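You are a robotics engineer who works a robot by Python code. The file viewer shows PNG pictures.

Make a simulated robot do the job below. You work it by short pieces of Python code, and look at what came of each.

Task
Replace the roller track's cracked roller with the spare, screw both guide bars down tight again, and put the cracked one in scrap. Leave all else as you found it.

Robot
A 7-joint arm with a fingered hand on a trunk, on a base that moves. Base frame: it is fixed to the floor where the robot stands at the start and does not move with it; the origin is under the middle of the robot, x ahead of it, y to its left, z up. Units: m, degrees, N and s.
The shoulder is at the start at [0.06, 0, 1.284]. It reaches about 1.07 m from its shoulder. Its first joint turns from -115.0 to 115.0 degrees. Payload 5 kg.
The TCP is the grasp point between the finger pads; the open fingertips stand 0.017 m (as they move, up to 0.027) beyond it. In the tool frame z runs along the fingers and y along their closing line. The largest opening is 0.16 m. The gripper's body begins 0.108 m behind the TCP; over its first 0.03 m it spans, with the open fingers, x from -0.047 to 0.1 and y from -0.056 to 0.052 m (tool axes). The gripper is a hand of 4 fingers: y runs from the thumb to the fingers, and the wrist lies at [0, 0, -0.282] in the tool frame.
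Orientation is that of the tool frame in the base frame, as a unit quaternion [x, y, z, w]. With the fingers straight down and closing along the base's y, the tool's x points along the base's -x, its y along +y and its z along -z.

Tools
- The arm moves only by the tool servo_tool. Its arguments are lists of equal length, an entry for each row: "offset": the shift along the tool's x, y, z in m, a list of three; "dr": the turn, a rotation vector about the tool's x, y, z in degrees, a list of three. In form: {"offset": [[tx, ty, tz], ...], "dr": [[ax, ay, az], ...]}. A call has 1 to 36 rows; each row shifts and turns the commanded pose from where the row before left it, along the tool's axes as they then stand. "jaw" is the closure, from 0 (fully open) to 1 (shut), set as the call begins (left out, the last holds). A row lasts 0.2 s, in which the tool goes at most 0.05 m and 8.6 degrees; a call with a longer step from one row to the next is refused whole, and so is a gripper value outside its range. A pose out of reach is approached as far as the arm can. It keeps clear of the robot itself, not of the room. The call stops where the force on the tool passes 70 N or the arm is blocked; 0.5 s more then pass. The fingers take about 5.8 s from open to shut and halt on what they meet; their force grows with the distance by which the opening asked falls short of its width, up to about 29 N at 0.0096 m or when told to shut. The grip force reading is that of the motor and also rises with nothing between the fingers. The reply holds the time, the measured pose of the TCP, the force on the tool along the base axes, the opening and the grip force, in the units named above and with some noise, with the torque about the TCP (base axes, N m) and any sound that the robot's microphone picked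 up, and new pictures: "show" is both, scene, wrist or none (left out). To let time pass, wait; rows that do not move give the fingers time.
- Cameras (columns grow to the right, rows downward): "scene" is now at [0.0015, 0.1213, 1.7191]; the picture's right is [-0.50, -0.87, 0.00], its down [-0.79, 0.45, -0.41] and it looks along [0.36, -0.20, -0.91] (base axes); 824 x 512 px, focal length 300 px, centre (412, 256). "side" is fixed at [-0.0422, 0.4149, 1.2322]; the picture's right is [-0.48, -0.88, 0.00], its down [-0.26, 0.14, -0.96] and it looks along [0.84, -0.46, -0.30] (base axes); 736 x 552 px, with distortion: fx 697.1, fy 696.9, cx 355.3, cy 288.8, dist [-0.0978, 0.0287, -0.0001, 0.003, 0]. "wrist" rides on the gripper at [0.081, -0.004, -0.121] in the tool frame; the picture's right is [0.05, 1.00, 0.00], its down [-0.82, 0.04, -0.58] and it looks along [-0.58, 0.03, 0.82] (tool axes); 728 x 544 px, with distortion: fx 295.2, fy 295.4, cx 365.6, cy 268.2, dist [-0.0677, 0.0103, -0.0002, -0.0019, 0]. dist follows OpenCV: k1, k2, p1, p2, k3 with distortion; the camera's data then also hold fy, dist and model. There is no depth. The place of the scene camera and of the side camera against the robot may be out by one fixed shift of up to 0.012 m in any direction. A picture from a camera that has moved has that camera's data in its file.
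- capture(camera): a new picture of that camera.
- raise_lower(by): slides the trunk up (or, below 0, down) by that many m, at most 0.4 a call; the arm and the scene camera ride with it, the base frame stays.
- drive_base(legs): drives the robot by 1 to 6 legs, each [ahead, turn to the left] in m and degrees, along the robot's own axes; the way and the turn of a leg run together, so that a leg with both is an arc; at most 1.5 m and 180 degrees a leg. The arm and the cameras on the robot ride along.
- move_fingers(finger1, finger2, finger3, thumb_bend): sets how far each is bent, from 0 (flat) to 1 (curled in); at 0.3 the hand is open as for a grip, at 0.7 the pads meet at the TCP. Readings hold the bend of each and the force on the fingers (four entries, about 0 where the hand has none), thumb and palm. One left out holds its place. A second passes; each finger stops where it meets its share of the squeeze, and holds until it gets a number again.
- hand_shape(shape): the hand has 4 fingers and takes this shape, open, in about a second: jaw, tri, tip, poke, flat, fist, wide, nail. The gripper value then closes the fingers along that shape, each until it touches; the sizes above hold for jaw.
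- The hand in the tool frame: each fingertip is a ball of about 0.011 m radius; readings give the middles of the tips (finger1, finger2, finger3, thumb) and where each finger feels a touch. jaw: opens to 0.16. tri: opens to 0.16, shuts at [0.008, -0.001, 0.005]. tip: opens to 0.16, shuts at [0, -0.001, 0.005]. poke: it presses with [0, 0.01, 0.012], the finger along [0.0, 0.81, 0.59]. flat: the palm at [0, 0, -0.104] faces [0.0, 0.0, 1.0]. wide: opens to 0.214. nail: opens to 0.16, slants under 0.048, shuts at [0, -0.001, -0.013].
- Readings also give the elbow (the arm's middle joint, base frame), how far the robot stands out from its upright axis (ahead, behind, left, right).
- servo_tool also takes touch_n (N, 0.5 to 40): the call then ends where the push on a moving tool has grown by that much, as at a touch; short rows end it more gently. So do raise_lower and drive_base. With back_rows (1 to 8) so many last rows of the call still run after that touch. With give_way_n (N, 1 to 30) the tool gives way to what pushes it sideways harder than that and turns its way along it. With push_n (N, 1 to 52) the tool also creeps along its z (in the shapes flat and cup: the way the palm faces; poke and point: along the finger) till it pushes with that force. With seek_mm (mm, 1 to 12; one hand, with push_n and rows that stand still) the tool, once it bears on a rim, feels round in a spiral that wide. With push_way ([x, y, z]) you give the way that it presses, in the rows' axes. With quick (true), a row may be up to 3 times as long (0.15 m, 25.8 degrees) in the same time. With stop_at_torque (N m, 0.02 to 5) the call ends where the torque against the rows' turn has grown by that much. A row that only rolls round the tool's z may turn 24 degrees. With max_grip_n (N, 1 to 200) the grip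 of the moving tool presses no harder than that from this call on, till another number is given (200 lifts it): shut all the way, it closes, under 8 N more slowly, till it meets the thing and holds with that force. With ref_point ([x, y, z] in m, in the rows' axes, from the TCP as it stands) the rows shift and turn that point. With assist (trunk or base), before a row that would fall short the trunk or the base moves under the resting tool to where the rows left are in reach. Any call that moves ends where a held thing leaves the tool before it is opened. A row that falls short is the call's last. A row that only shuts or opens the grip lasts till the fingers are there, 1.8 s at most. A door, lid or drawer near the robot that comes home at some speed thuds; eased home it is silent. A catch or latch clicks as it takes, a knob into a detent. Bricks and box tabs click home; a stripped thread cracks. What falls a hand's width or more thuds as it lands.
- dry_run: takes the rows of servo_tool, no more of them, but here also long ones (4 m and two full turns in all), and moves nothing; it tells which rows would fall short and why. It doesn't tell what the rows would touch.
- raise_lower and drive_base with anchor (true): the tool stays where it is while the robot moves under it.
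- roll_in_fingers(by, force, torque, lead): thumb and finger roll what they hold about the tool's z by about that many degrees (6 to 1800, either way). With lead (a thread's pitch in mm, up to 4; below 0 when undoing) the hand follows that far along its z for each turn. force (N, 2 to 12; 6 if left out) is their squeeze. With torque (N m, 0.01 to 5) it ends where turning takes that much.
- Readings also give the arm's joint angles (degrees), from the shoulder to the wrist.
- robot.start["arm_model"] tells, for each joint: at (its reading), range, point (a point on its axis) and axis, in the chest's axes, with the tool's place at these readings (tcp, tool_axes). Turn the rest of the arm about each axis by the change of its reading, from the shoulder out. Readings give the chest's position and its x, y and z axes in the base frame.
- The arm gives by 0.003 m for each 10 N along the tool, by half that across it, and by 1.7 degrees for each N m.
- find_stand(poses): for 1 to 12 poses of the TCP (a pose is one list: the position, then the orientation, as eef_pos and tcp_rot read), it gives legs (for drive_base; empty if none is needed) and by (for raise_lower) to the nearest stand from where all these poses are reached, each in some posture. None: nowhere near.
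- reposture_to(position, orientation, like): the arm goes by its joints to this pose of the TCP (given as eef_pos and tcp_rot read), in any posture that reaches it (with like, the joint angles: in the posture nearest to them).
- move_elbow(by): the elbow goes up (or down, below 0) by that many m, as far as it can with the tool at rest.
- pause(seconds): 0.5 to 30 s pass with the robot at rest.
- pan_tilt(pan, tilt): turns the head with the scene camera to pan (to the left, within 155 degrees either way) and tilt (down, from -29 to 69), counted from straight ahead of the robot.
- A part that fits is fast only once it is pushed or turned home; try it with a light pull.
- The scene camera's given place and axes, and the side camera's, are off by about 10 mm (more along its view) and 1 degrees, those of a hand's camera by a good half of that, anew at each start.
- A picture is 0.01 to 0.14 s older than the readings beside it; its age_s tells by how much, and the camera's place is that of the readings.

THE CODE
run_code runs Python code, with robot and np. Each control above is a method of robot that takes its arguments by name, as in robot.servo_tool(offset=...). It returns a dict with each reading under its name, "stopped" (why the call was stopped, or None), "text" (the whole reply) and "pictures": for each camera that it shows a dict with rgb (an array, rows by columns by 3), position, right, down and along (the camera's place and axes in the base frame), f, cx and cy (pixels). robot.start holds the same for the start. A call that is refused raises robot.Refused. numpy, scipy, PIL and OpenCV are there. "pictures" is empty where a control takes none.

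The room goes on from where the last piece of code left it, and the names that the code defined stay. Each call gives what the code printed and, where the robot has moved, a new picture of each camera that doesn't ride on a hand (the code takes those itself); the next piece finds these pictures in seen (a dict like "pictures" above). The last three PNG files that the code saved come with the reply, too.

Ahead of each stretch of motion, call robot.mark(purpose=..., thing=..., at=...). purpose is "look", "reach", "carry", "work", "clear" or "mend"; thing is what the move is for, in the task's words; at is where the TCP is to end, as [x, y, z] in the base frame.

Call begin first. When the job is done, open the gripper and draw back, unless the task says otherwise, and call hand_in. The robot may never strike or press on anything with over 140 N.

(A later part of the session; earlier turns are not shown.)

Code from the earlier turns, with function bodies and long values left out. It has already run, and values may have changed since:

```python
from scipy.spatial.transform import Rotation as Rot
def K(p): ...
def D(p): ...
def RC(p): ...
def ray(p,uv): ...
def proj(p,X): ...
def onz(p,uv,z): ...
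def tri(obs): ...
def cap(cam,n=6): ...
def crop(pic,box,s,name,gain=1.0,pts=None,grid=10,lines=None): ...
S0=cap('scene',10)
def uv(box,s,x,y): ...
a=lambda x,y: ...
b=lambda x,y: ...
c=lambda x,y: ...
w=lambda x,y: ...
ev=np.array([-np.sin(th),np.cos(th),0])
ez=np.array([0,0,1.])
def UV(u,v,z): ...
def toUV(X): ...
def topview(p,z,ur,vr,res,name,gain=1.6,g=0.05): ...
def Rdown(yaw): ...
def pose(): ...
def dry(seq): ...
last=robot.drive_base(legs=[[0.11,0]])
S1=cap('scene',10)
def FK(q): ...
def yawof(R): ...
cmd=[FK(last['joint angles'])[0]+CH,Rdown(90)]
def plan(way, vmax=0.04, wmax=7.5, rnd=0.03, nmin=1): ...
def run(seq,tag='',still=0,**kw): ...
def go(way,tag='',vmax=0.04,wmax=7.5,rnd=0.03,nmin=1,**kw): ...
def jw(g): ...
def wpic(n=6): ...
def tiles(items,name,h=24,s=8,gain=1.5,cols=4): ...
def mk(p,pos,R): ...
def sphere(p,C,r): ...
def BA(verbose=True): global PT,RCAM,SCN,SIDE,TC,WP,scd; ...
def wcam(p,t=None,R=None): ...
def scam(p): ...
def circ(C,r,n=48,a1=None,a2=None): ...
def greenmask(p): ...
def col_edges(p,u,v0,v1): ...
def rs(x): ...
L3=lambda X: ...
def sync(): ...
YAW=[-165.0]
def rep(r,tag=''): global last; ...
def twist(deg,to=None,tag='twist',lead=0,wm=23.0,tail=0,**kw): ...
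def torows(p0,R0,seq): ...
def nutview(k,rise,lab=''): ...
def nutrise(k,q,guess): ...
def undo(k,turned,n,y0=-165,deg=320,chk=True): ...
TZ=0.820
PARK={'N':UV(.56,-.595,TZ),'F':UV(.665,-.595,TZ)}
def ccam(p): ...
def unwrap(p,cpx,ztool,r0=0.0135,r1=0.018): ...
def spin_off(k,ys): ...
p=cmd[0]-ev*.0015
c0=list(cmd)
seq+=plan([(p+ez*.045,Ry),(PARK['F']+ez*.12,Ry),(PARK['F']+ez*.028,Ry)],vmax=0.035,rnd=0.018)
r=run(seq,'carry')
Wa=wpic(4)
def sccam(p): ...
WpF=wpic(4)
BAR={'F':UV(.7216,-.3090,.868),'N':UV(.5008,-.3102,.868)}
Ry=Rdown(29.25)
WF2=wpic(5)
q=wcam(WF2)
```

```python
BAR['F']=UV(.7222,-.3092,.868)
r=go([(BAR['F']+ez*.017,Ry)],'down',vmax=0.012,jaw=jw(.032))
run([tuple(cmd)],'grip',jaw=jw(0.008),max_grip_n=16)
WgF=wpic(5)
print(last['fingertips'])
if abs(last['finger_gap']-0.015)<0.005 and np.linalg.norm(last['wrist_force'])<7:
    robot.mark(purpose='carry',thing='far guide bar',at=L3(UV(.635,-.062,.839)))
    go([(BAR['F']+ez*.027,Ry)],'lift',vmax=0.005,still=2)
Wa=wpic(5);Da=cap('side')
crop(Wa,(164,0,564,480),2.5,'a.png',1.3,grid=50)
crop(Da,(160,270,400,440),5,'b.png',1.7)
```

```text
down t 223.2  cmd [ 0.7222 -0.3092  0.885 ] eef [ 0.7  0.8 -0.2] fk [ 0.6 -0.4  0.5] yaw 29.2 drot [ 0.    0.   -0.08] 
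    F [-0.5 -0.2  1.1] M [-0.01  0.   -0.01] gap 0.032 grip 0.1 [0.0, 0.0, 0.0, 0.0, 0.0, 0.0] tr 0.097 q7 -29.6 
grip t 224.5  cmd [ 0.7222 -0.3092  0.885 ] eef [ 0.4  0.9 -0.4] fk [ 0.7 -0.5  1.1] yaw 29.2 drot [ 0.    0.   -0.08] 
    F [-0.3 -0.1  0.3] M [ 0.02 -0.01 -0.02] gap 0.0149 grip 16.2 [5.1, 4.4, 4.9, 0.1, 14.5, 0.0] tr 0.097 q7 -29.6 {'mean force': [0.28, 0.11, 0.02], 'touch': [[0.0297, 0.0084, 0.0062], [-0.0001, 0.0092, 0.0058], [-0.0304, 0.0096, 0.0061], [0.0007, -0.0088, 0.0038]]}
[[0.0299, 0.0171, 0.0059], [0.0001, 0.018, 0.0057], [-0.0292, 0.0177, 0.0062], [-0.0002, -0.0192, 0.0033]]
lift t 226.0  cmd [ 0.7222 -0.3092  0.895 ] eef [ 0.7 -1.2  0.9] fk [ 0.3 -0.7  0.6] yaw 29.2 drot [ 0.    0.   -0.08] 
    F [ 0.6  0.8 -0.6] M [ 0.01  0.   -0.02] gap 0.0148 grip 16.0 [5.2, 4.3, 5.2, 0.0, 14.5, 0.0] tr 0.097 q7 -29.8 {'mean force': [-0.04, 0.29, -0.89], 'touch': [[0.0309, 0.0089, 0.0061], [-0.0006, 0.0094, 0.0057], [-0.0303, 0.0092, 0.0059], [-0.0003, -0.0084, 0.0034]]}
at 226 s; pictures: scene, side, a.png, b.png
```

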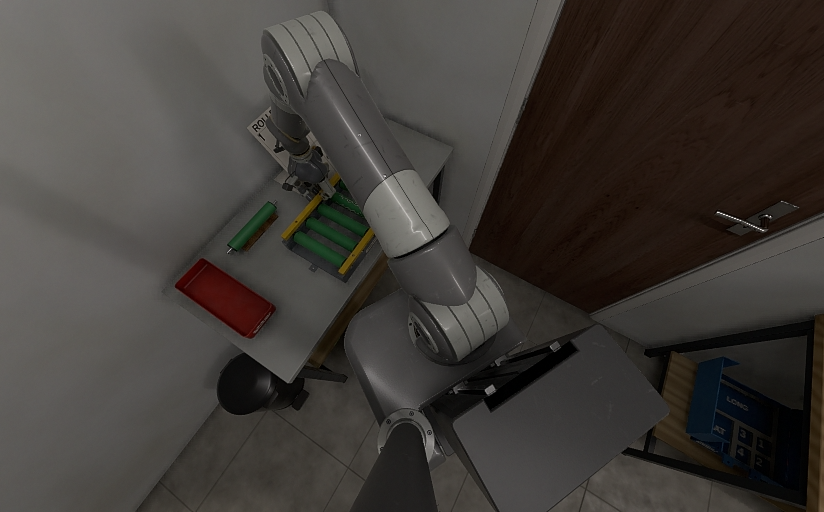

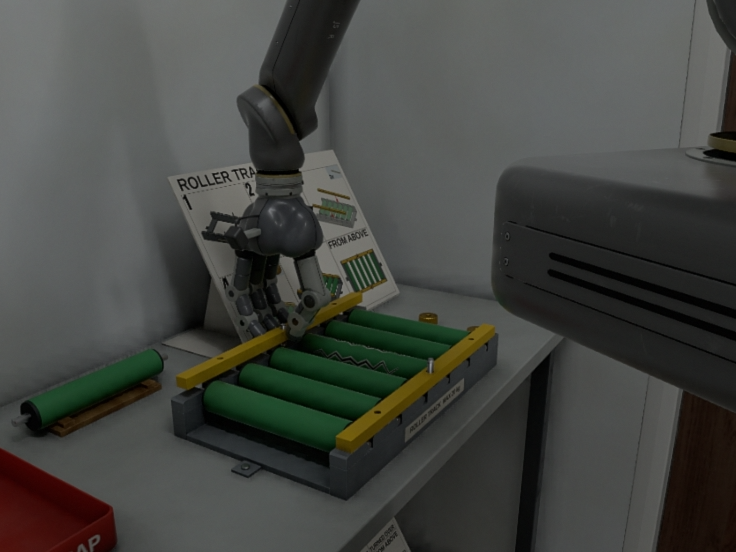

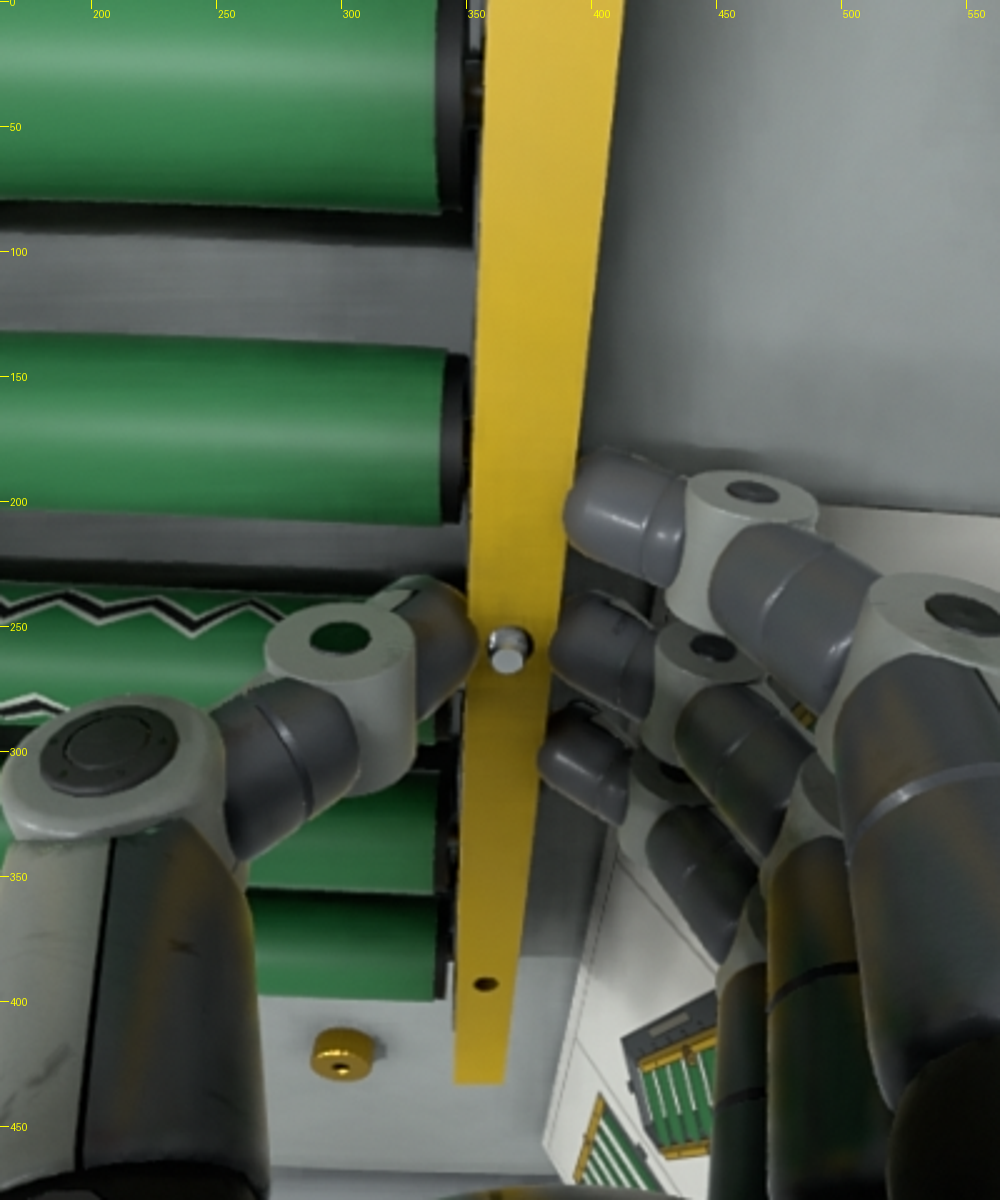

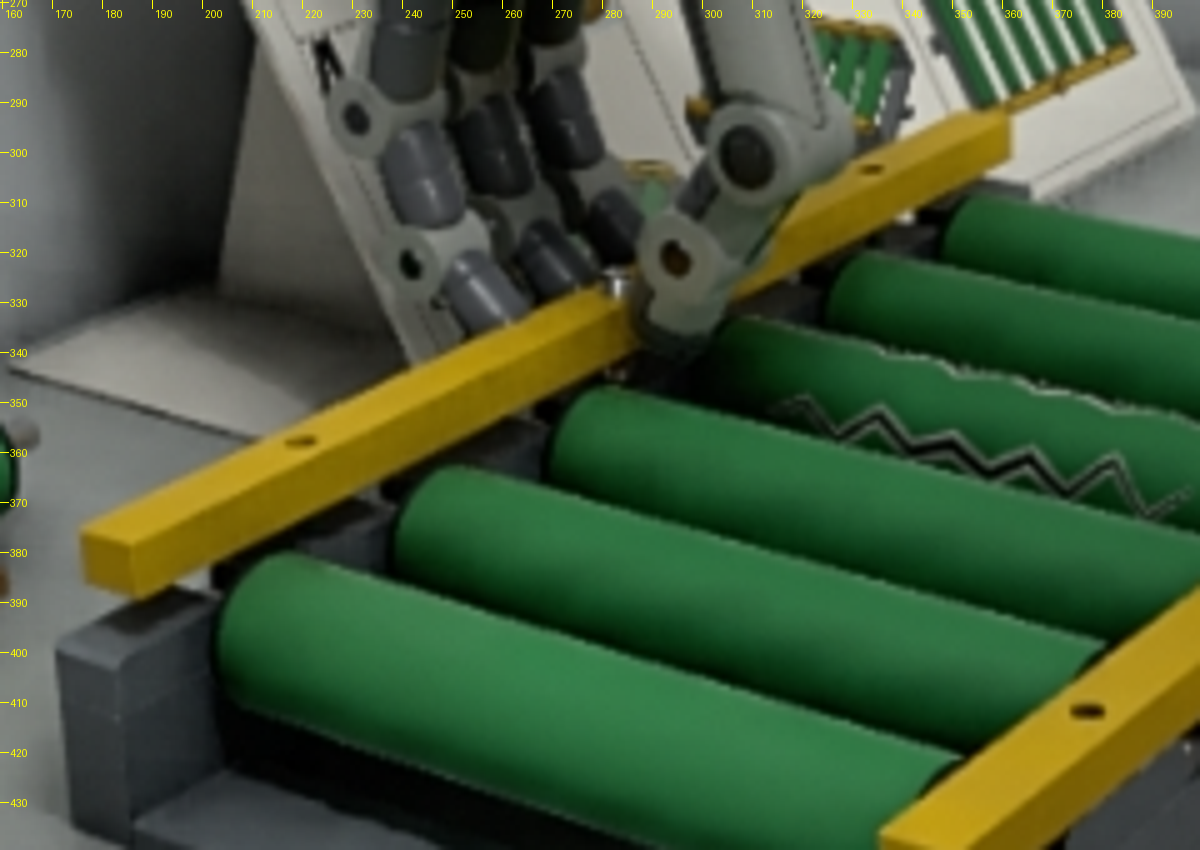

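```python
WlF=Wa;DlF=Da
BP={'F':UV(.635,-.060,TZ),'N':UV(.635,-.002,TZ)}
def chain(*parts):
    c0=list(cmd);seq=[]
    for way,kw in parts:
        s=plan(way,**kw);seq+=s;cmd[0],cmd[1]=s[-1]
    cmd[:]=c0;return seq
def ramp(p,R,zs): return [(p+ez*z,R) for z in zs]
def after(seq,way,**kw):
    c0=list(cmd);cmd[0],cmd[1]=seq[-1];s=plan(way,**kw);cmd[:]=c0;return seq+s
R2=Rdown(119.25)
seq=after(ramp(BAR['F'],Ry,[.031,.037,.045]),[(BAR['F']+ez*.08,Ry),(UV(.645,-.22,.95),Rdown(62)),(BP['F']+ez*.125,R2),(BP['F']+ez*.027,R2)],vmax=0.032,wmax=7,rnd=0.016)
r=run(seq,'carry');YAW[0]=119.25
if not r['stopped']: go([(BP['F']+ez*.0186,R2)],'set',vmax=0.004,still=2)
Wa=wpic(4);Da=cap('side',10);DF=Da
crop(Wa,(0,0,728,544),2,'a.png',1.3,grid=50)
crop(Da,(160,290,400,440),6,'b.png',1.9)
```

```text
carry t 230.8  cmd [ 0.635 -0.06   0.847] eef [-0.3  0.6  1.3] fk [ 0.3 -0.8  1.9] yaw 119.3 drot [0.14 0.08 0.04] 
    F [0.1 0.3 0. ] M [ 0.    0.02 -0.02] gap 0.0149 grip 15.9 [5.2, 4.1, 5.2, 0.1, 14.6, 0.0] tr 0.097 q7 -64.1 {'touch': [[0.0298, 0.0097, 0.0059], [0.0006, 0.0083, 0.0063], [-0.03, 0.0085, 0.0062], [-0.0002, -0.0092, 0.0042]]}
set t 232.1  cmd [ 0.635  -0.06    0.8386] eef [1.4 0.4 0.8] fk [0.4 0.5 1.1] yaw 119.3 drot [0.14 0.08 0.04] 
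    F [ 0.2 -0.2 -0.9] M [0.01 0.03 0.01] gap 0.0149 grip 16.0 [5.2, 4.2, 5.1, 0.0, 14.5, 0.0] tr 0.097 q7 -63.5 {'mean force': [0.15, 0.0, -1.0], 'touch': [[0.0302, 0.0089, 0.0056], [-0.0005, 0.0092, 0.0055], [-0.0303, 0.0081, 0.006], [0.0003, -0.0097, 0.0044]]}
at 232 s; pictures: scene, side, a.png, b.png
```

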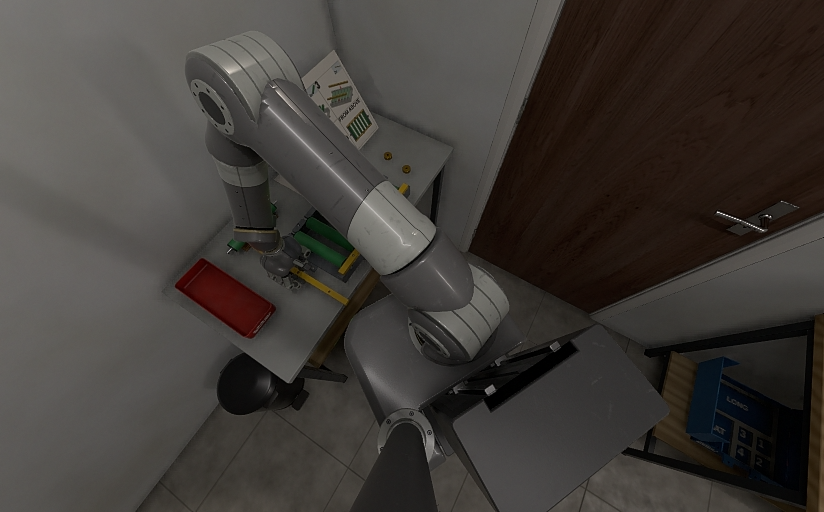

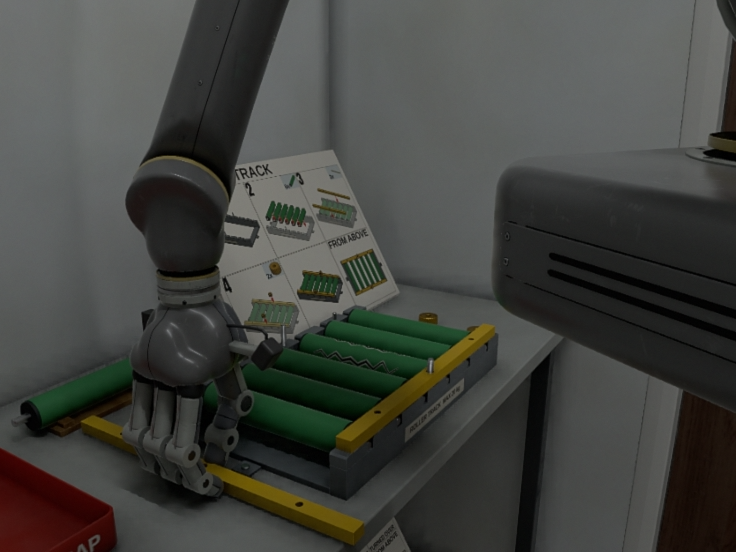

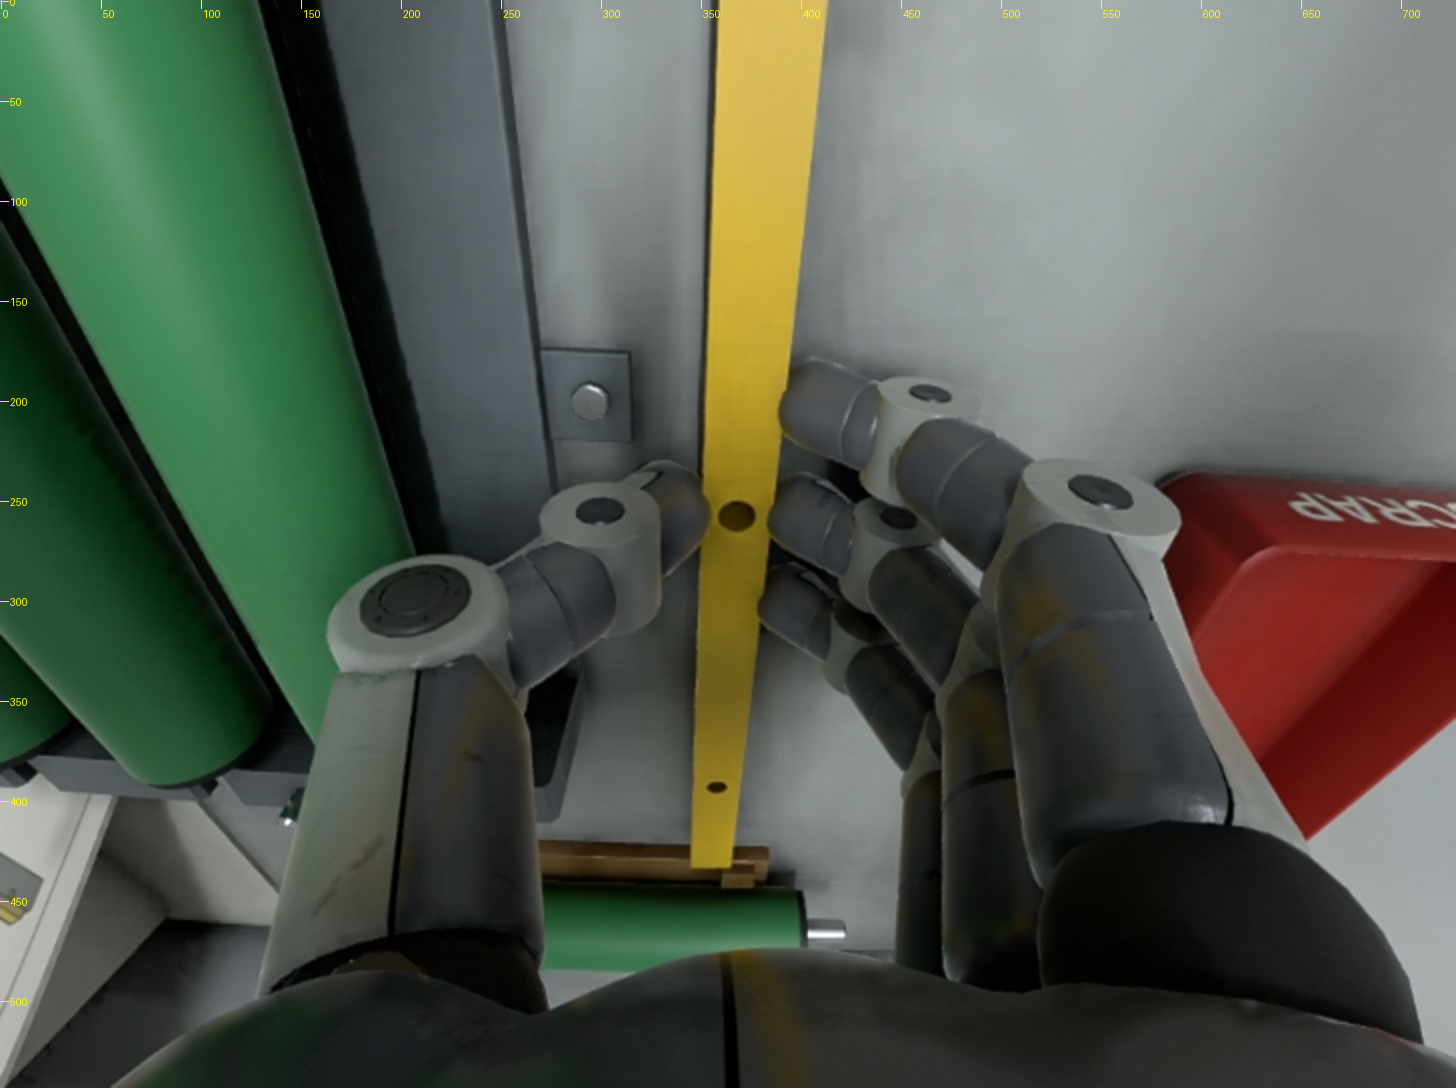

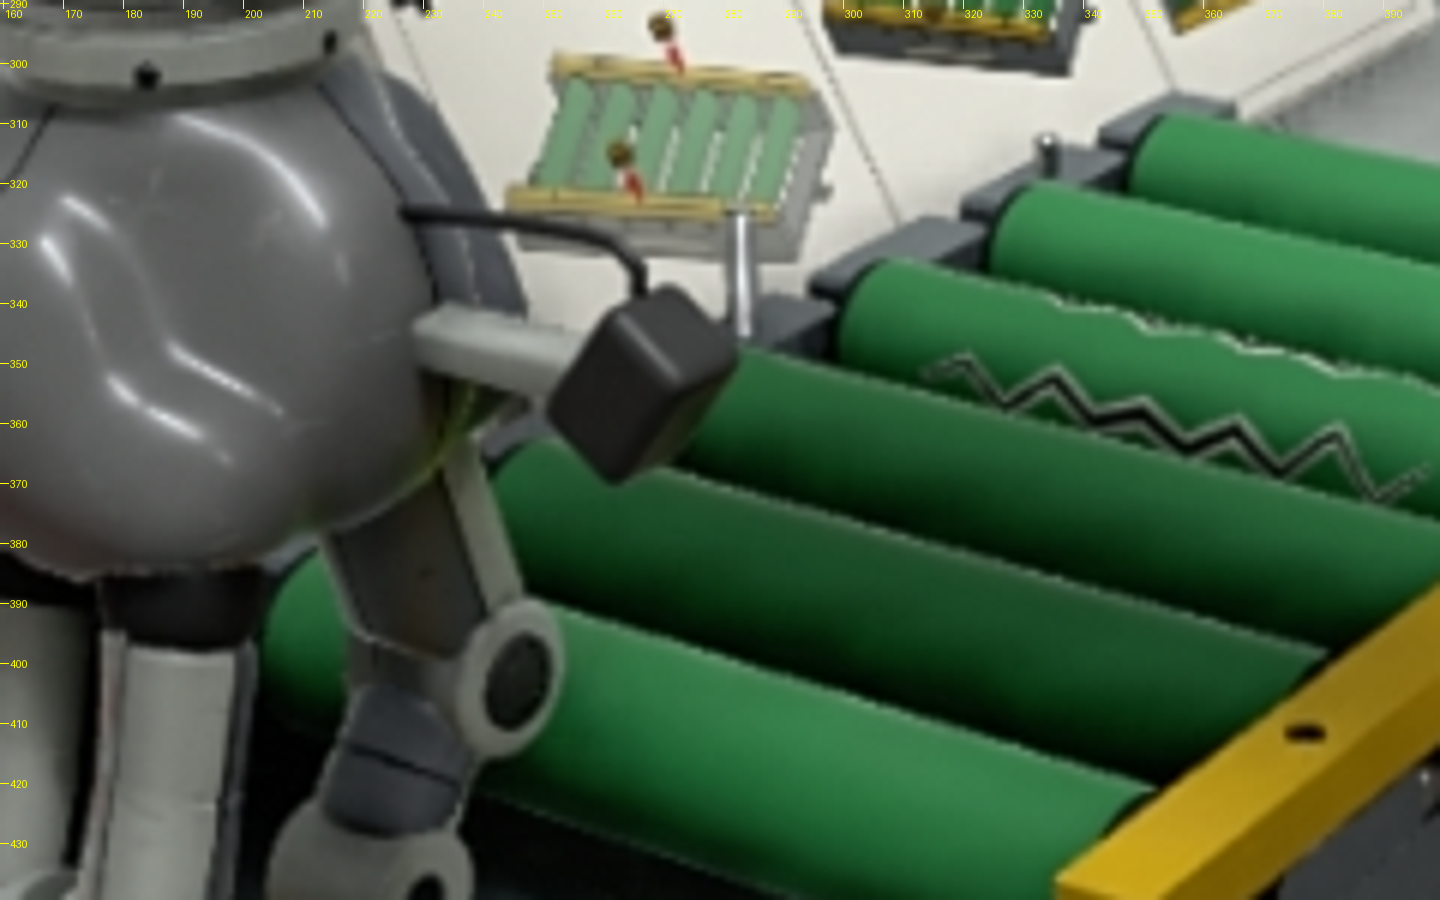

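```python
WinF=Wa
run([(BP['F']+ez*.0172,R2)],'set',still=2)
robot.mark(purpose='clear',thing='far guide bar',at=L3(BP['F']+ez*.12))
run([tuple(cmd)],'open',jaw=jw(0.030))
WpbF=wpic(4)
print(dry([(BP['F']+ez*.125,R2),(BAR['N']+ez*.085,Rdown(209.25)),(BAR['N']+ez*.017,Rdown(209.25)),(BAR['N']+ez*.017,Rdown(214)),(BAR['N']+ez*.08,Rdown(209.25)),(BP['N']+ez*.125,R2),(BP['N']+ez*.018,R2)])['text'])
crop(WpbF,(0,0,728,544),2,'a.png',1.3,grid=50)
```

```text
set t 232.8  cmd [ 0.635  -0.06    0.8372] eef [-0.9 -0.1  2.2] fk [0.3 0.4 1. ] yaw 119.3 drot [0.14 0.08 0.04] 
    F [-0.9 -0.4 -1. ] M [ 0.02 -0.02  0.03] gap 0.0149 grip 15.7 [5.3, 4.3, 5.4, 0.0, 15.1, 0.0] tr 0.097 q7 -63.4 {'mean force': [-0.41, -0.24, -0.58], 'touch': [[0.0304, 0.009, 0.0065], [0.0004, 0.0082, 0.006], [-0.0301, 0.0101, 0.0062], [0.0001, -0.0086, 0.0042]]}
open t 234.0  cmd [ 0.635  -0.06    0.8372] eef [-0.9 -0.2  2.4] fk [-0.   0.4  1.5] yaw 119.3 drot [0.14 0.08 0.04] 
    F [0.2 0.7 1.2] M [ 0.01 -0.    0.  ] gap 0.0305 grip 0.0 [0.1, 0.1, 0.1, 0.1, 0.1, 0.0] tr 0.097 q7 -63.4 {'mean force': [0.08, 0.06, 0.64]}
every row is in reach
fingertips at the last pose, as now bent (base frame): [[0.518, 0.315, 0.831], [0.544, 0.33, 0.831], [0.571, 0.344, 0.831], [0.57, 0.283, 0.833]]
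at 234 s; pictures: scene, side, a.png
```

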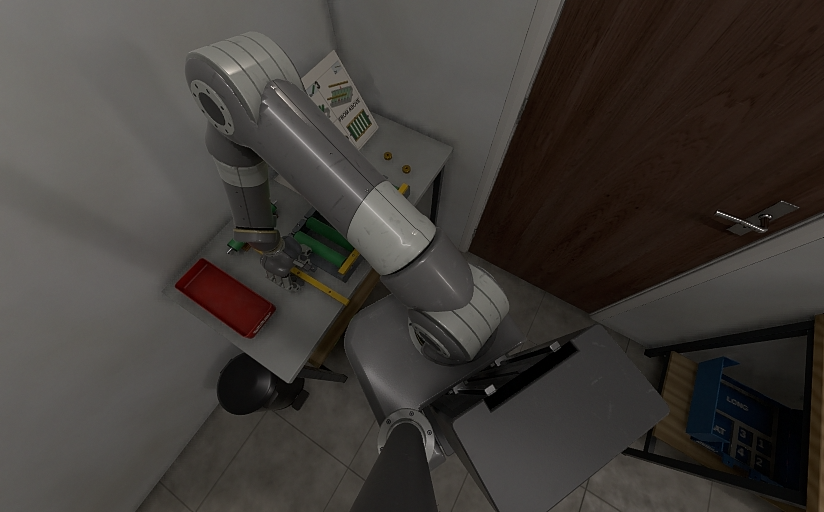

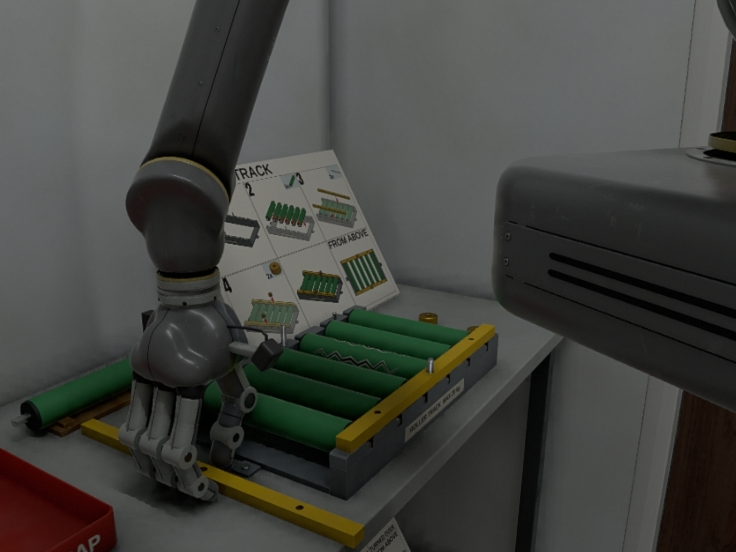

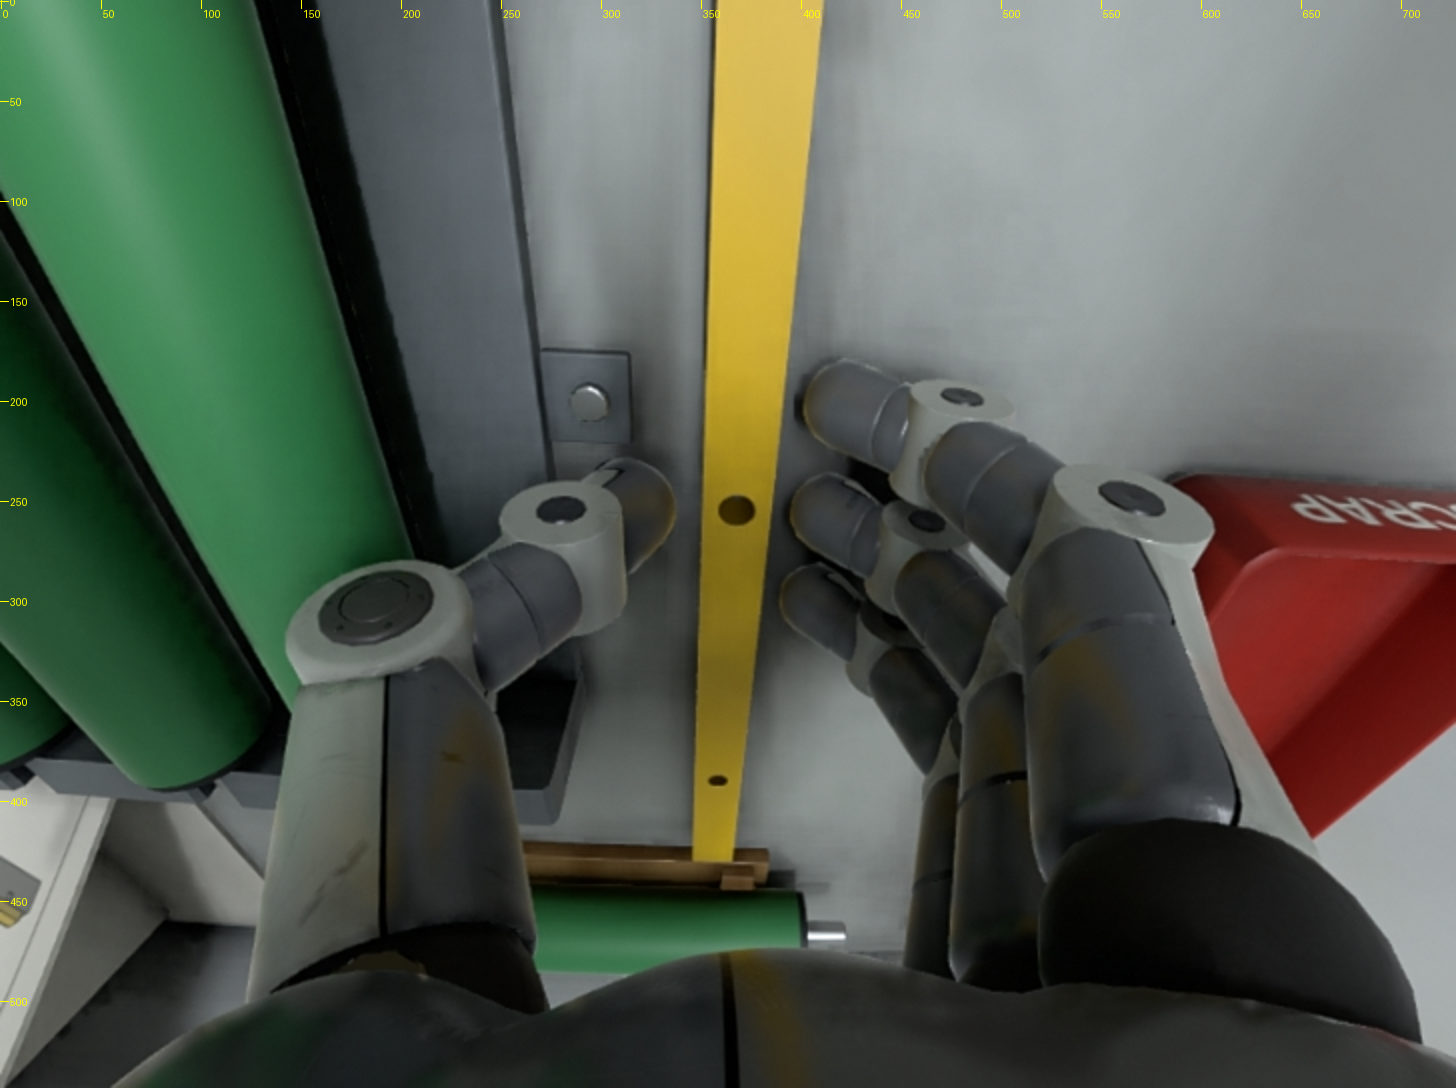

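```python
R3=Rdown(209.25)
robot.mark(purpose='reach',thing='near guide bar',at=L3(BAR['N']+ez*.017))
go([(BP['F']+ez*.125,R2),(BAR['N']+ez*.085,R3),(BAR['N']+ez*.05,R3)],'to bar',vmax=0.04,wmax=8,rnd=0.02,jaw=jw(.034));YAW[0]=209.25
WN2=wpic(5);q=wcam(WN2)
crop(WN2,(0,0,728,544),2,'a.png',1.3,grid=50,pts=proj(q,[PT[k] for k in PT if (PT[k]-q['position'])@q['along']>0.05]))
tiles([(q,proj(q,BAR['N']+ez*.014)[0],'n',[proj(q,circ(BAR['N']+ez*.014,.005)),proj(q,circ(BAR['N']+ez*.0305,.003))]),(q,proj(q,PT['hNL'])[0],'h')],'b.png',h=32,s=8,gain=1.3)
```

```text
to bar t 237.9  cmd [ 0.5008 -0.3102  0.918 ] eef [-0.4 -0.4 -0.6] fk [-0.1 -0.5 -0.1] yaw -150.5 drot [ 0.17 -0.3   0.24] 
    F [-0.5 -0.4 -1.2] M [-0.03 -0.02 -0.03] gap 0.0342 grip 0.0 [0.0, 0.0, 0.0, 0.1, 0.0, 0.0] tr 0.097 q7 -169.8
at 238 s; pictures: scene, side, a.png, b.png
```

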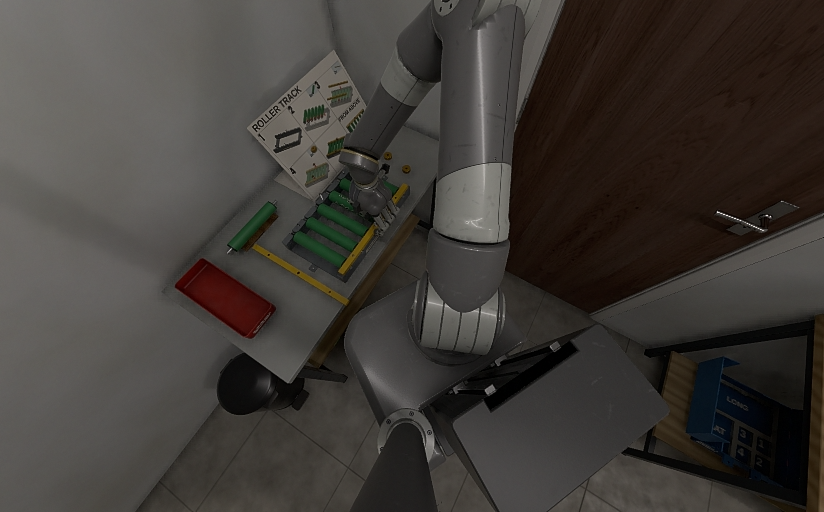

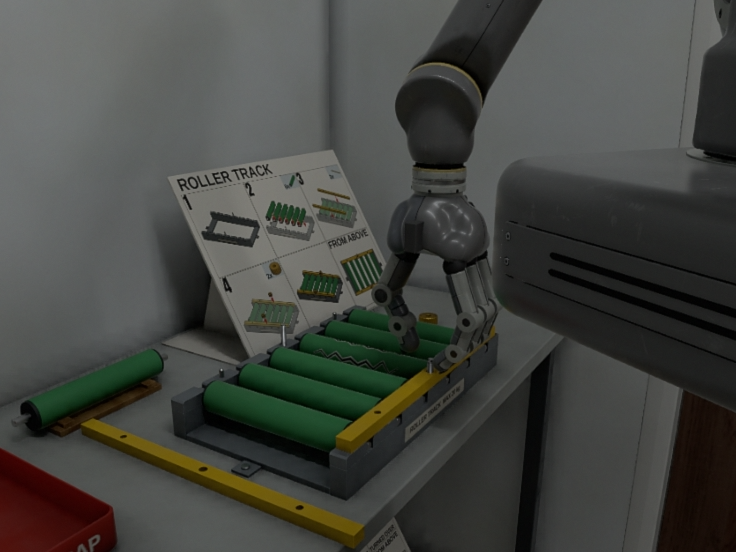

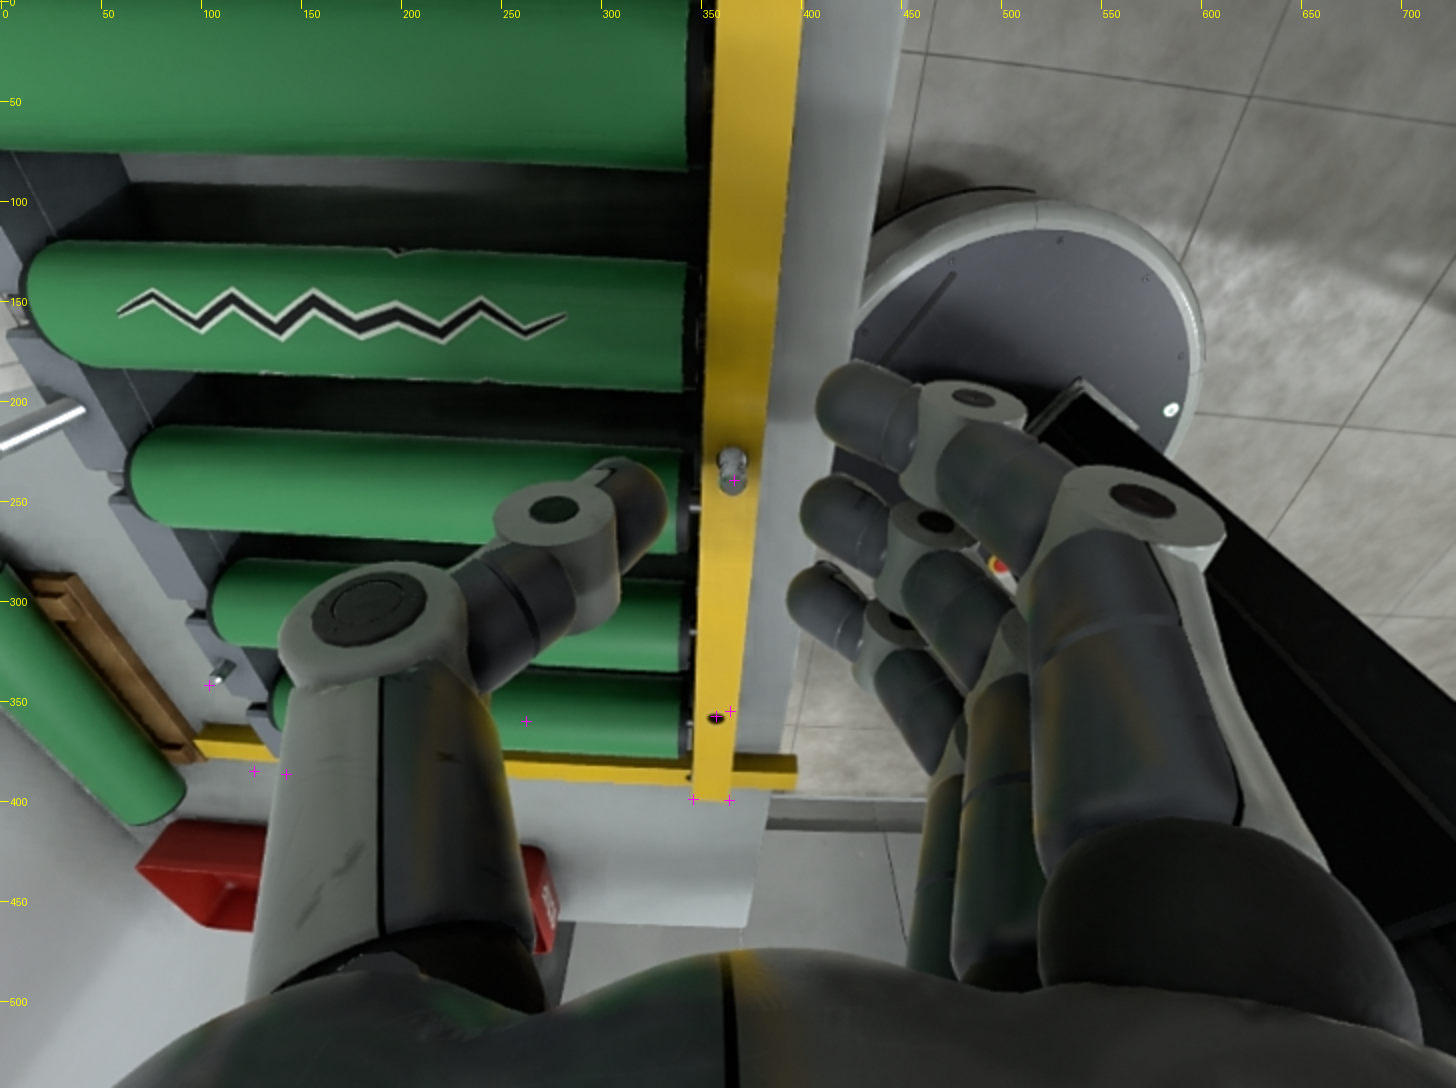

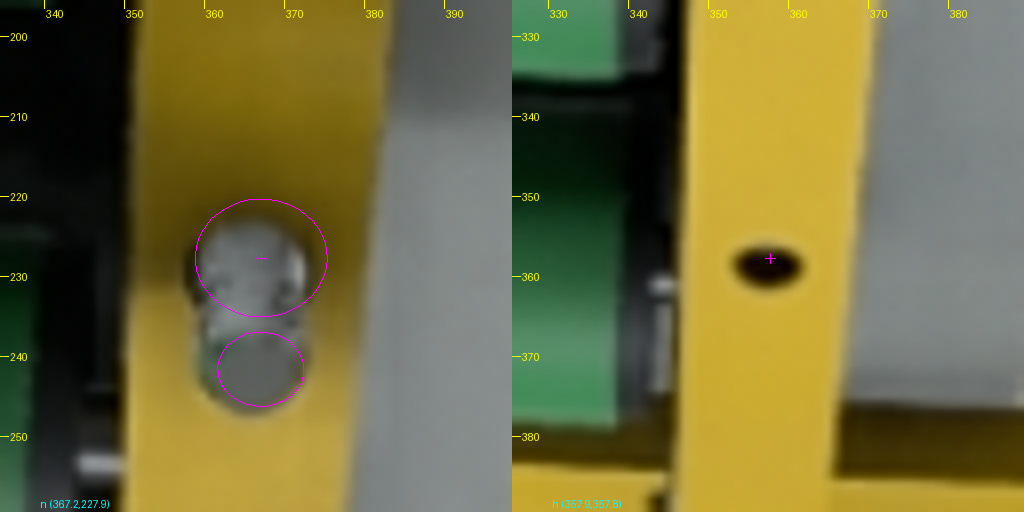

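```python
BAR['N']=UV(.5014,-.3100,.868);BP['N']=UV(.638,0.0,TZ);R3=Rdown(209.1)
r=go([(BAR['N']+ez*.018,R3)],'down',vmax=0.012,jaw=jw(.030))
run([tuple(cmd)],'grip',jaw=jw(0.008),max_grip_n=16)
WgN=wpic(5)
if abs(last['finger_gap']-0.015)<0.004 and np.linalg.norm(last['wrist_force'])<6:
    robot.mark(purpose='carry',thing='near guide bar',at=L3(BP['N']+ez*.018))
    r=go([(BAR['N']+ez*.029,R3)],'lift',vmax=0.005)
    WlN=wpic(5);DlN=cap('side')
    if not r['stopped'] and np.linalg.norm(r['wrist_force'])<3.5 and r['finger_gap']>0.012:
        seq=after(ramp(BAR['N'],R3,[.033,.039,.047]),[(BAR['N']+ez*.08,R3),(BP['N']+ez*.125,R2),(BP['N']+ez*.027,R2)],vmax=0.032,wmax=7,rnd=0.016)
        r=run(seq,'carry');YAW[0]=119.25
        if not r['stopped']: go([(BP['N']+ez*.0172,R2)],'set',vmax=0.004,still=2)
Wa=wpic(4);DE=cap('side',10)
crop(Wa,(0,0,728,544),2,'a.png',1.3,grid=50)
crop(DE,(270,290,510,480),6,'b.png',1.9)
```

```text
down t 239.2  cmd [ 0.5014 -0.31    0.886 ] eef [-0.3 -0.   0.8] fk [-0.6 -0.1  0.5] yaw -150.8 drot [ 0.08 -0.35  0.13] 
    F [ 0.5 -0.9 -0.1] M [-0.03  0.01 -0.02] gap 0.0297 grip 0.1 [0.0, 0.1, 0.1, 0.1, 0.0, 0.1] tr 0.097 q7 -164.6 
grip t 240.4  cmd [ 0.5014 -0.31    0.886 ] eef [-0.2  0.2  0.6] fk [-0.1  0.3  0.5] yaw -150.5 drot [ 0.08 -0.35  0.39] 
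    F [ 0.2 -0.   0.9] M [-0.04  0.01  0.03] gap 0.0168 grip 16.0 [4.0, 4.6, 4.9, 0.0, 13.5, 0.0] tr 0.097 q7 -164.5 {'mean force': [0.2, 0.03, 0.07], 'touch': [[0.0304, 0.0104, 0.0054], [-0.001, 0.0093, 0.0045], [-0.0302, 0.0087, 0.0052], [-0.0003, -0.0082, 0.0029]]}
lift t 241.5  cmd [ 0.5014 -0.31    0.897 ] eef [-0.1  0.3  0.1] fk [-0.1  0.3  0.4] yaw -150.5 drot [ 0.08 -0.35  0.39] 
    F [ 0.1 -0.7 -0.3] M [-0.02 -0.03  0.02] gap 0.016 grip 15.8 [4.2, 4.7, 4.5, 0.1, 13.5, 0.1] tr 0.097 q7 -166.2 {'touch': [[0.0294, 0.0105, 0.0055], [0.0, 0.0101, 0.0054], [-0.0305, 0.0086, 0.0057], [0.0003, -0.0074, 0.0043]]}
carry t 246.3  cmd [ 0.638 -0.     0.847] eef [0.5 0.3 0.6] fk [-0.  -0.4  0.2] yaw 119.4 drot [ 0.19 -0.17  0.18] 
    F [ 0.3 -0.4 -1.4] M [-0.    0.04 -0.01] gap 0.0164 grip 15.9 [4.1, 5.6, 4.7, 0.1, 14.3, 0.1] tr 0.097 q7 -50.4 {'touch': [[0.0301, 0.01, 0.0059], [-0.0005, 0.0089, 0.0049], [-0.0303, 0.009, 0.0063], [-0.0001, -0.0084, 0.0042]]}
set t 247.7  cmd [ 0.638  -0.      0.8372] eef [-0.5  0.7  0.7] fk [0.8 0.6 2. ] yaw 119.4 drot [ 0.19 -0.17  0.18] 
    F [-0.3  0.2 -0.6] M [0.01 0.   0.02] gap 0.0155 grip 16.6 [4.1, 4.1, 4.8, 0.0, 13.1, 0.0] tr 0.097 q7 -49.7 {'mean force': [0.64, -0.03, -0.76], 'touch': [[0.0299, 0.0094, 0.0057], [-0.0002, 0.0091, 0.0054], [-0.0306, 0.0087, 0.0054], [-0.0006, -0.0096, 0.004]]}
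at 248 s; pictures: scene, side, a.png, b.png
```

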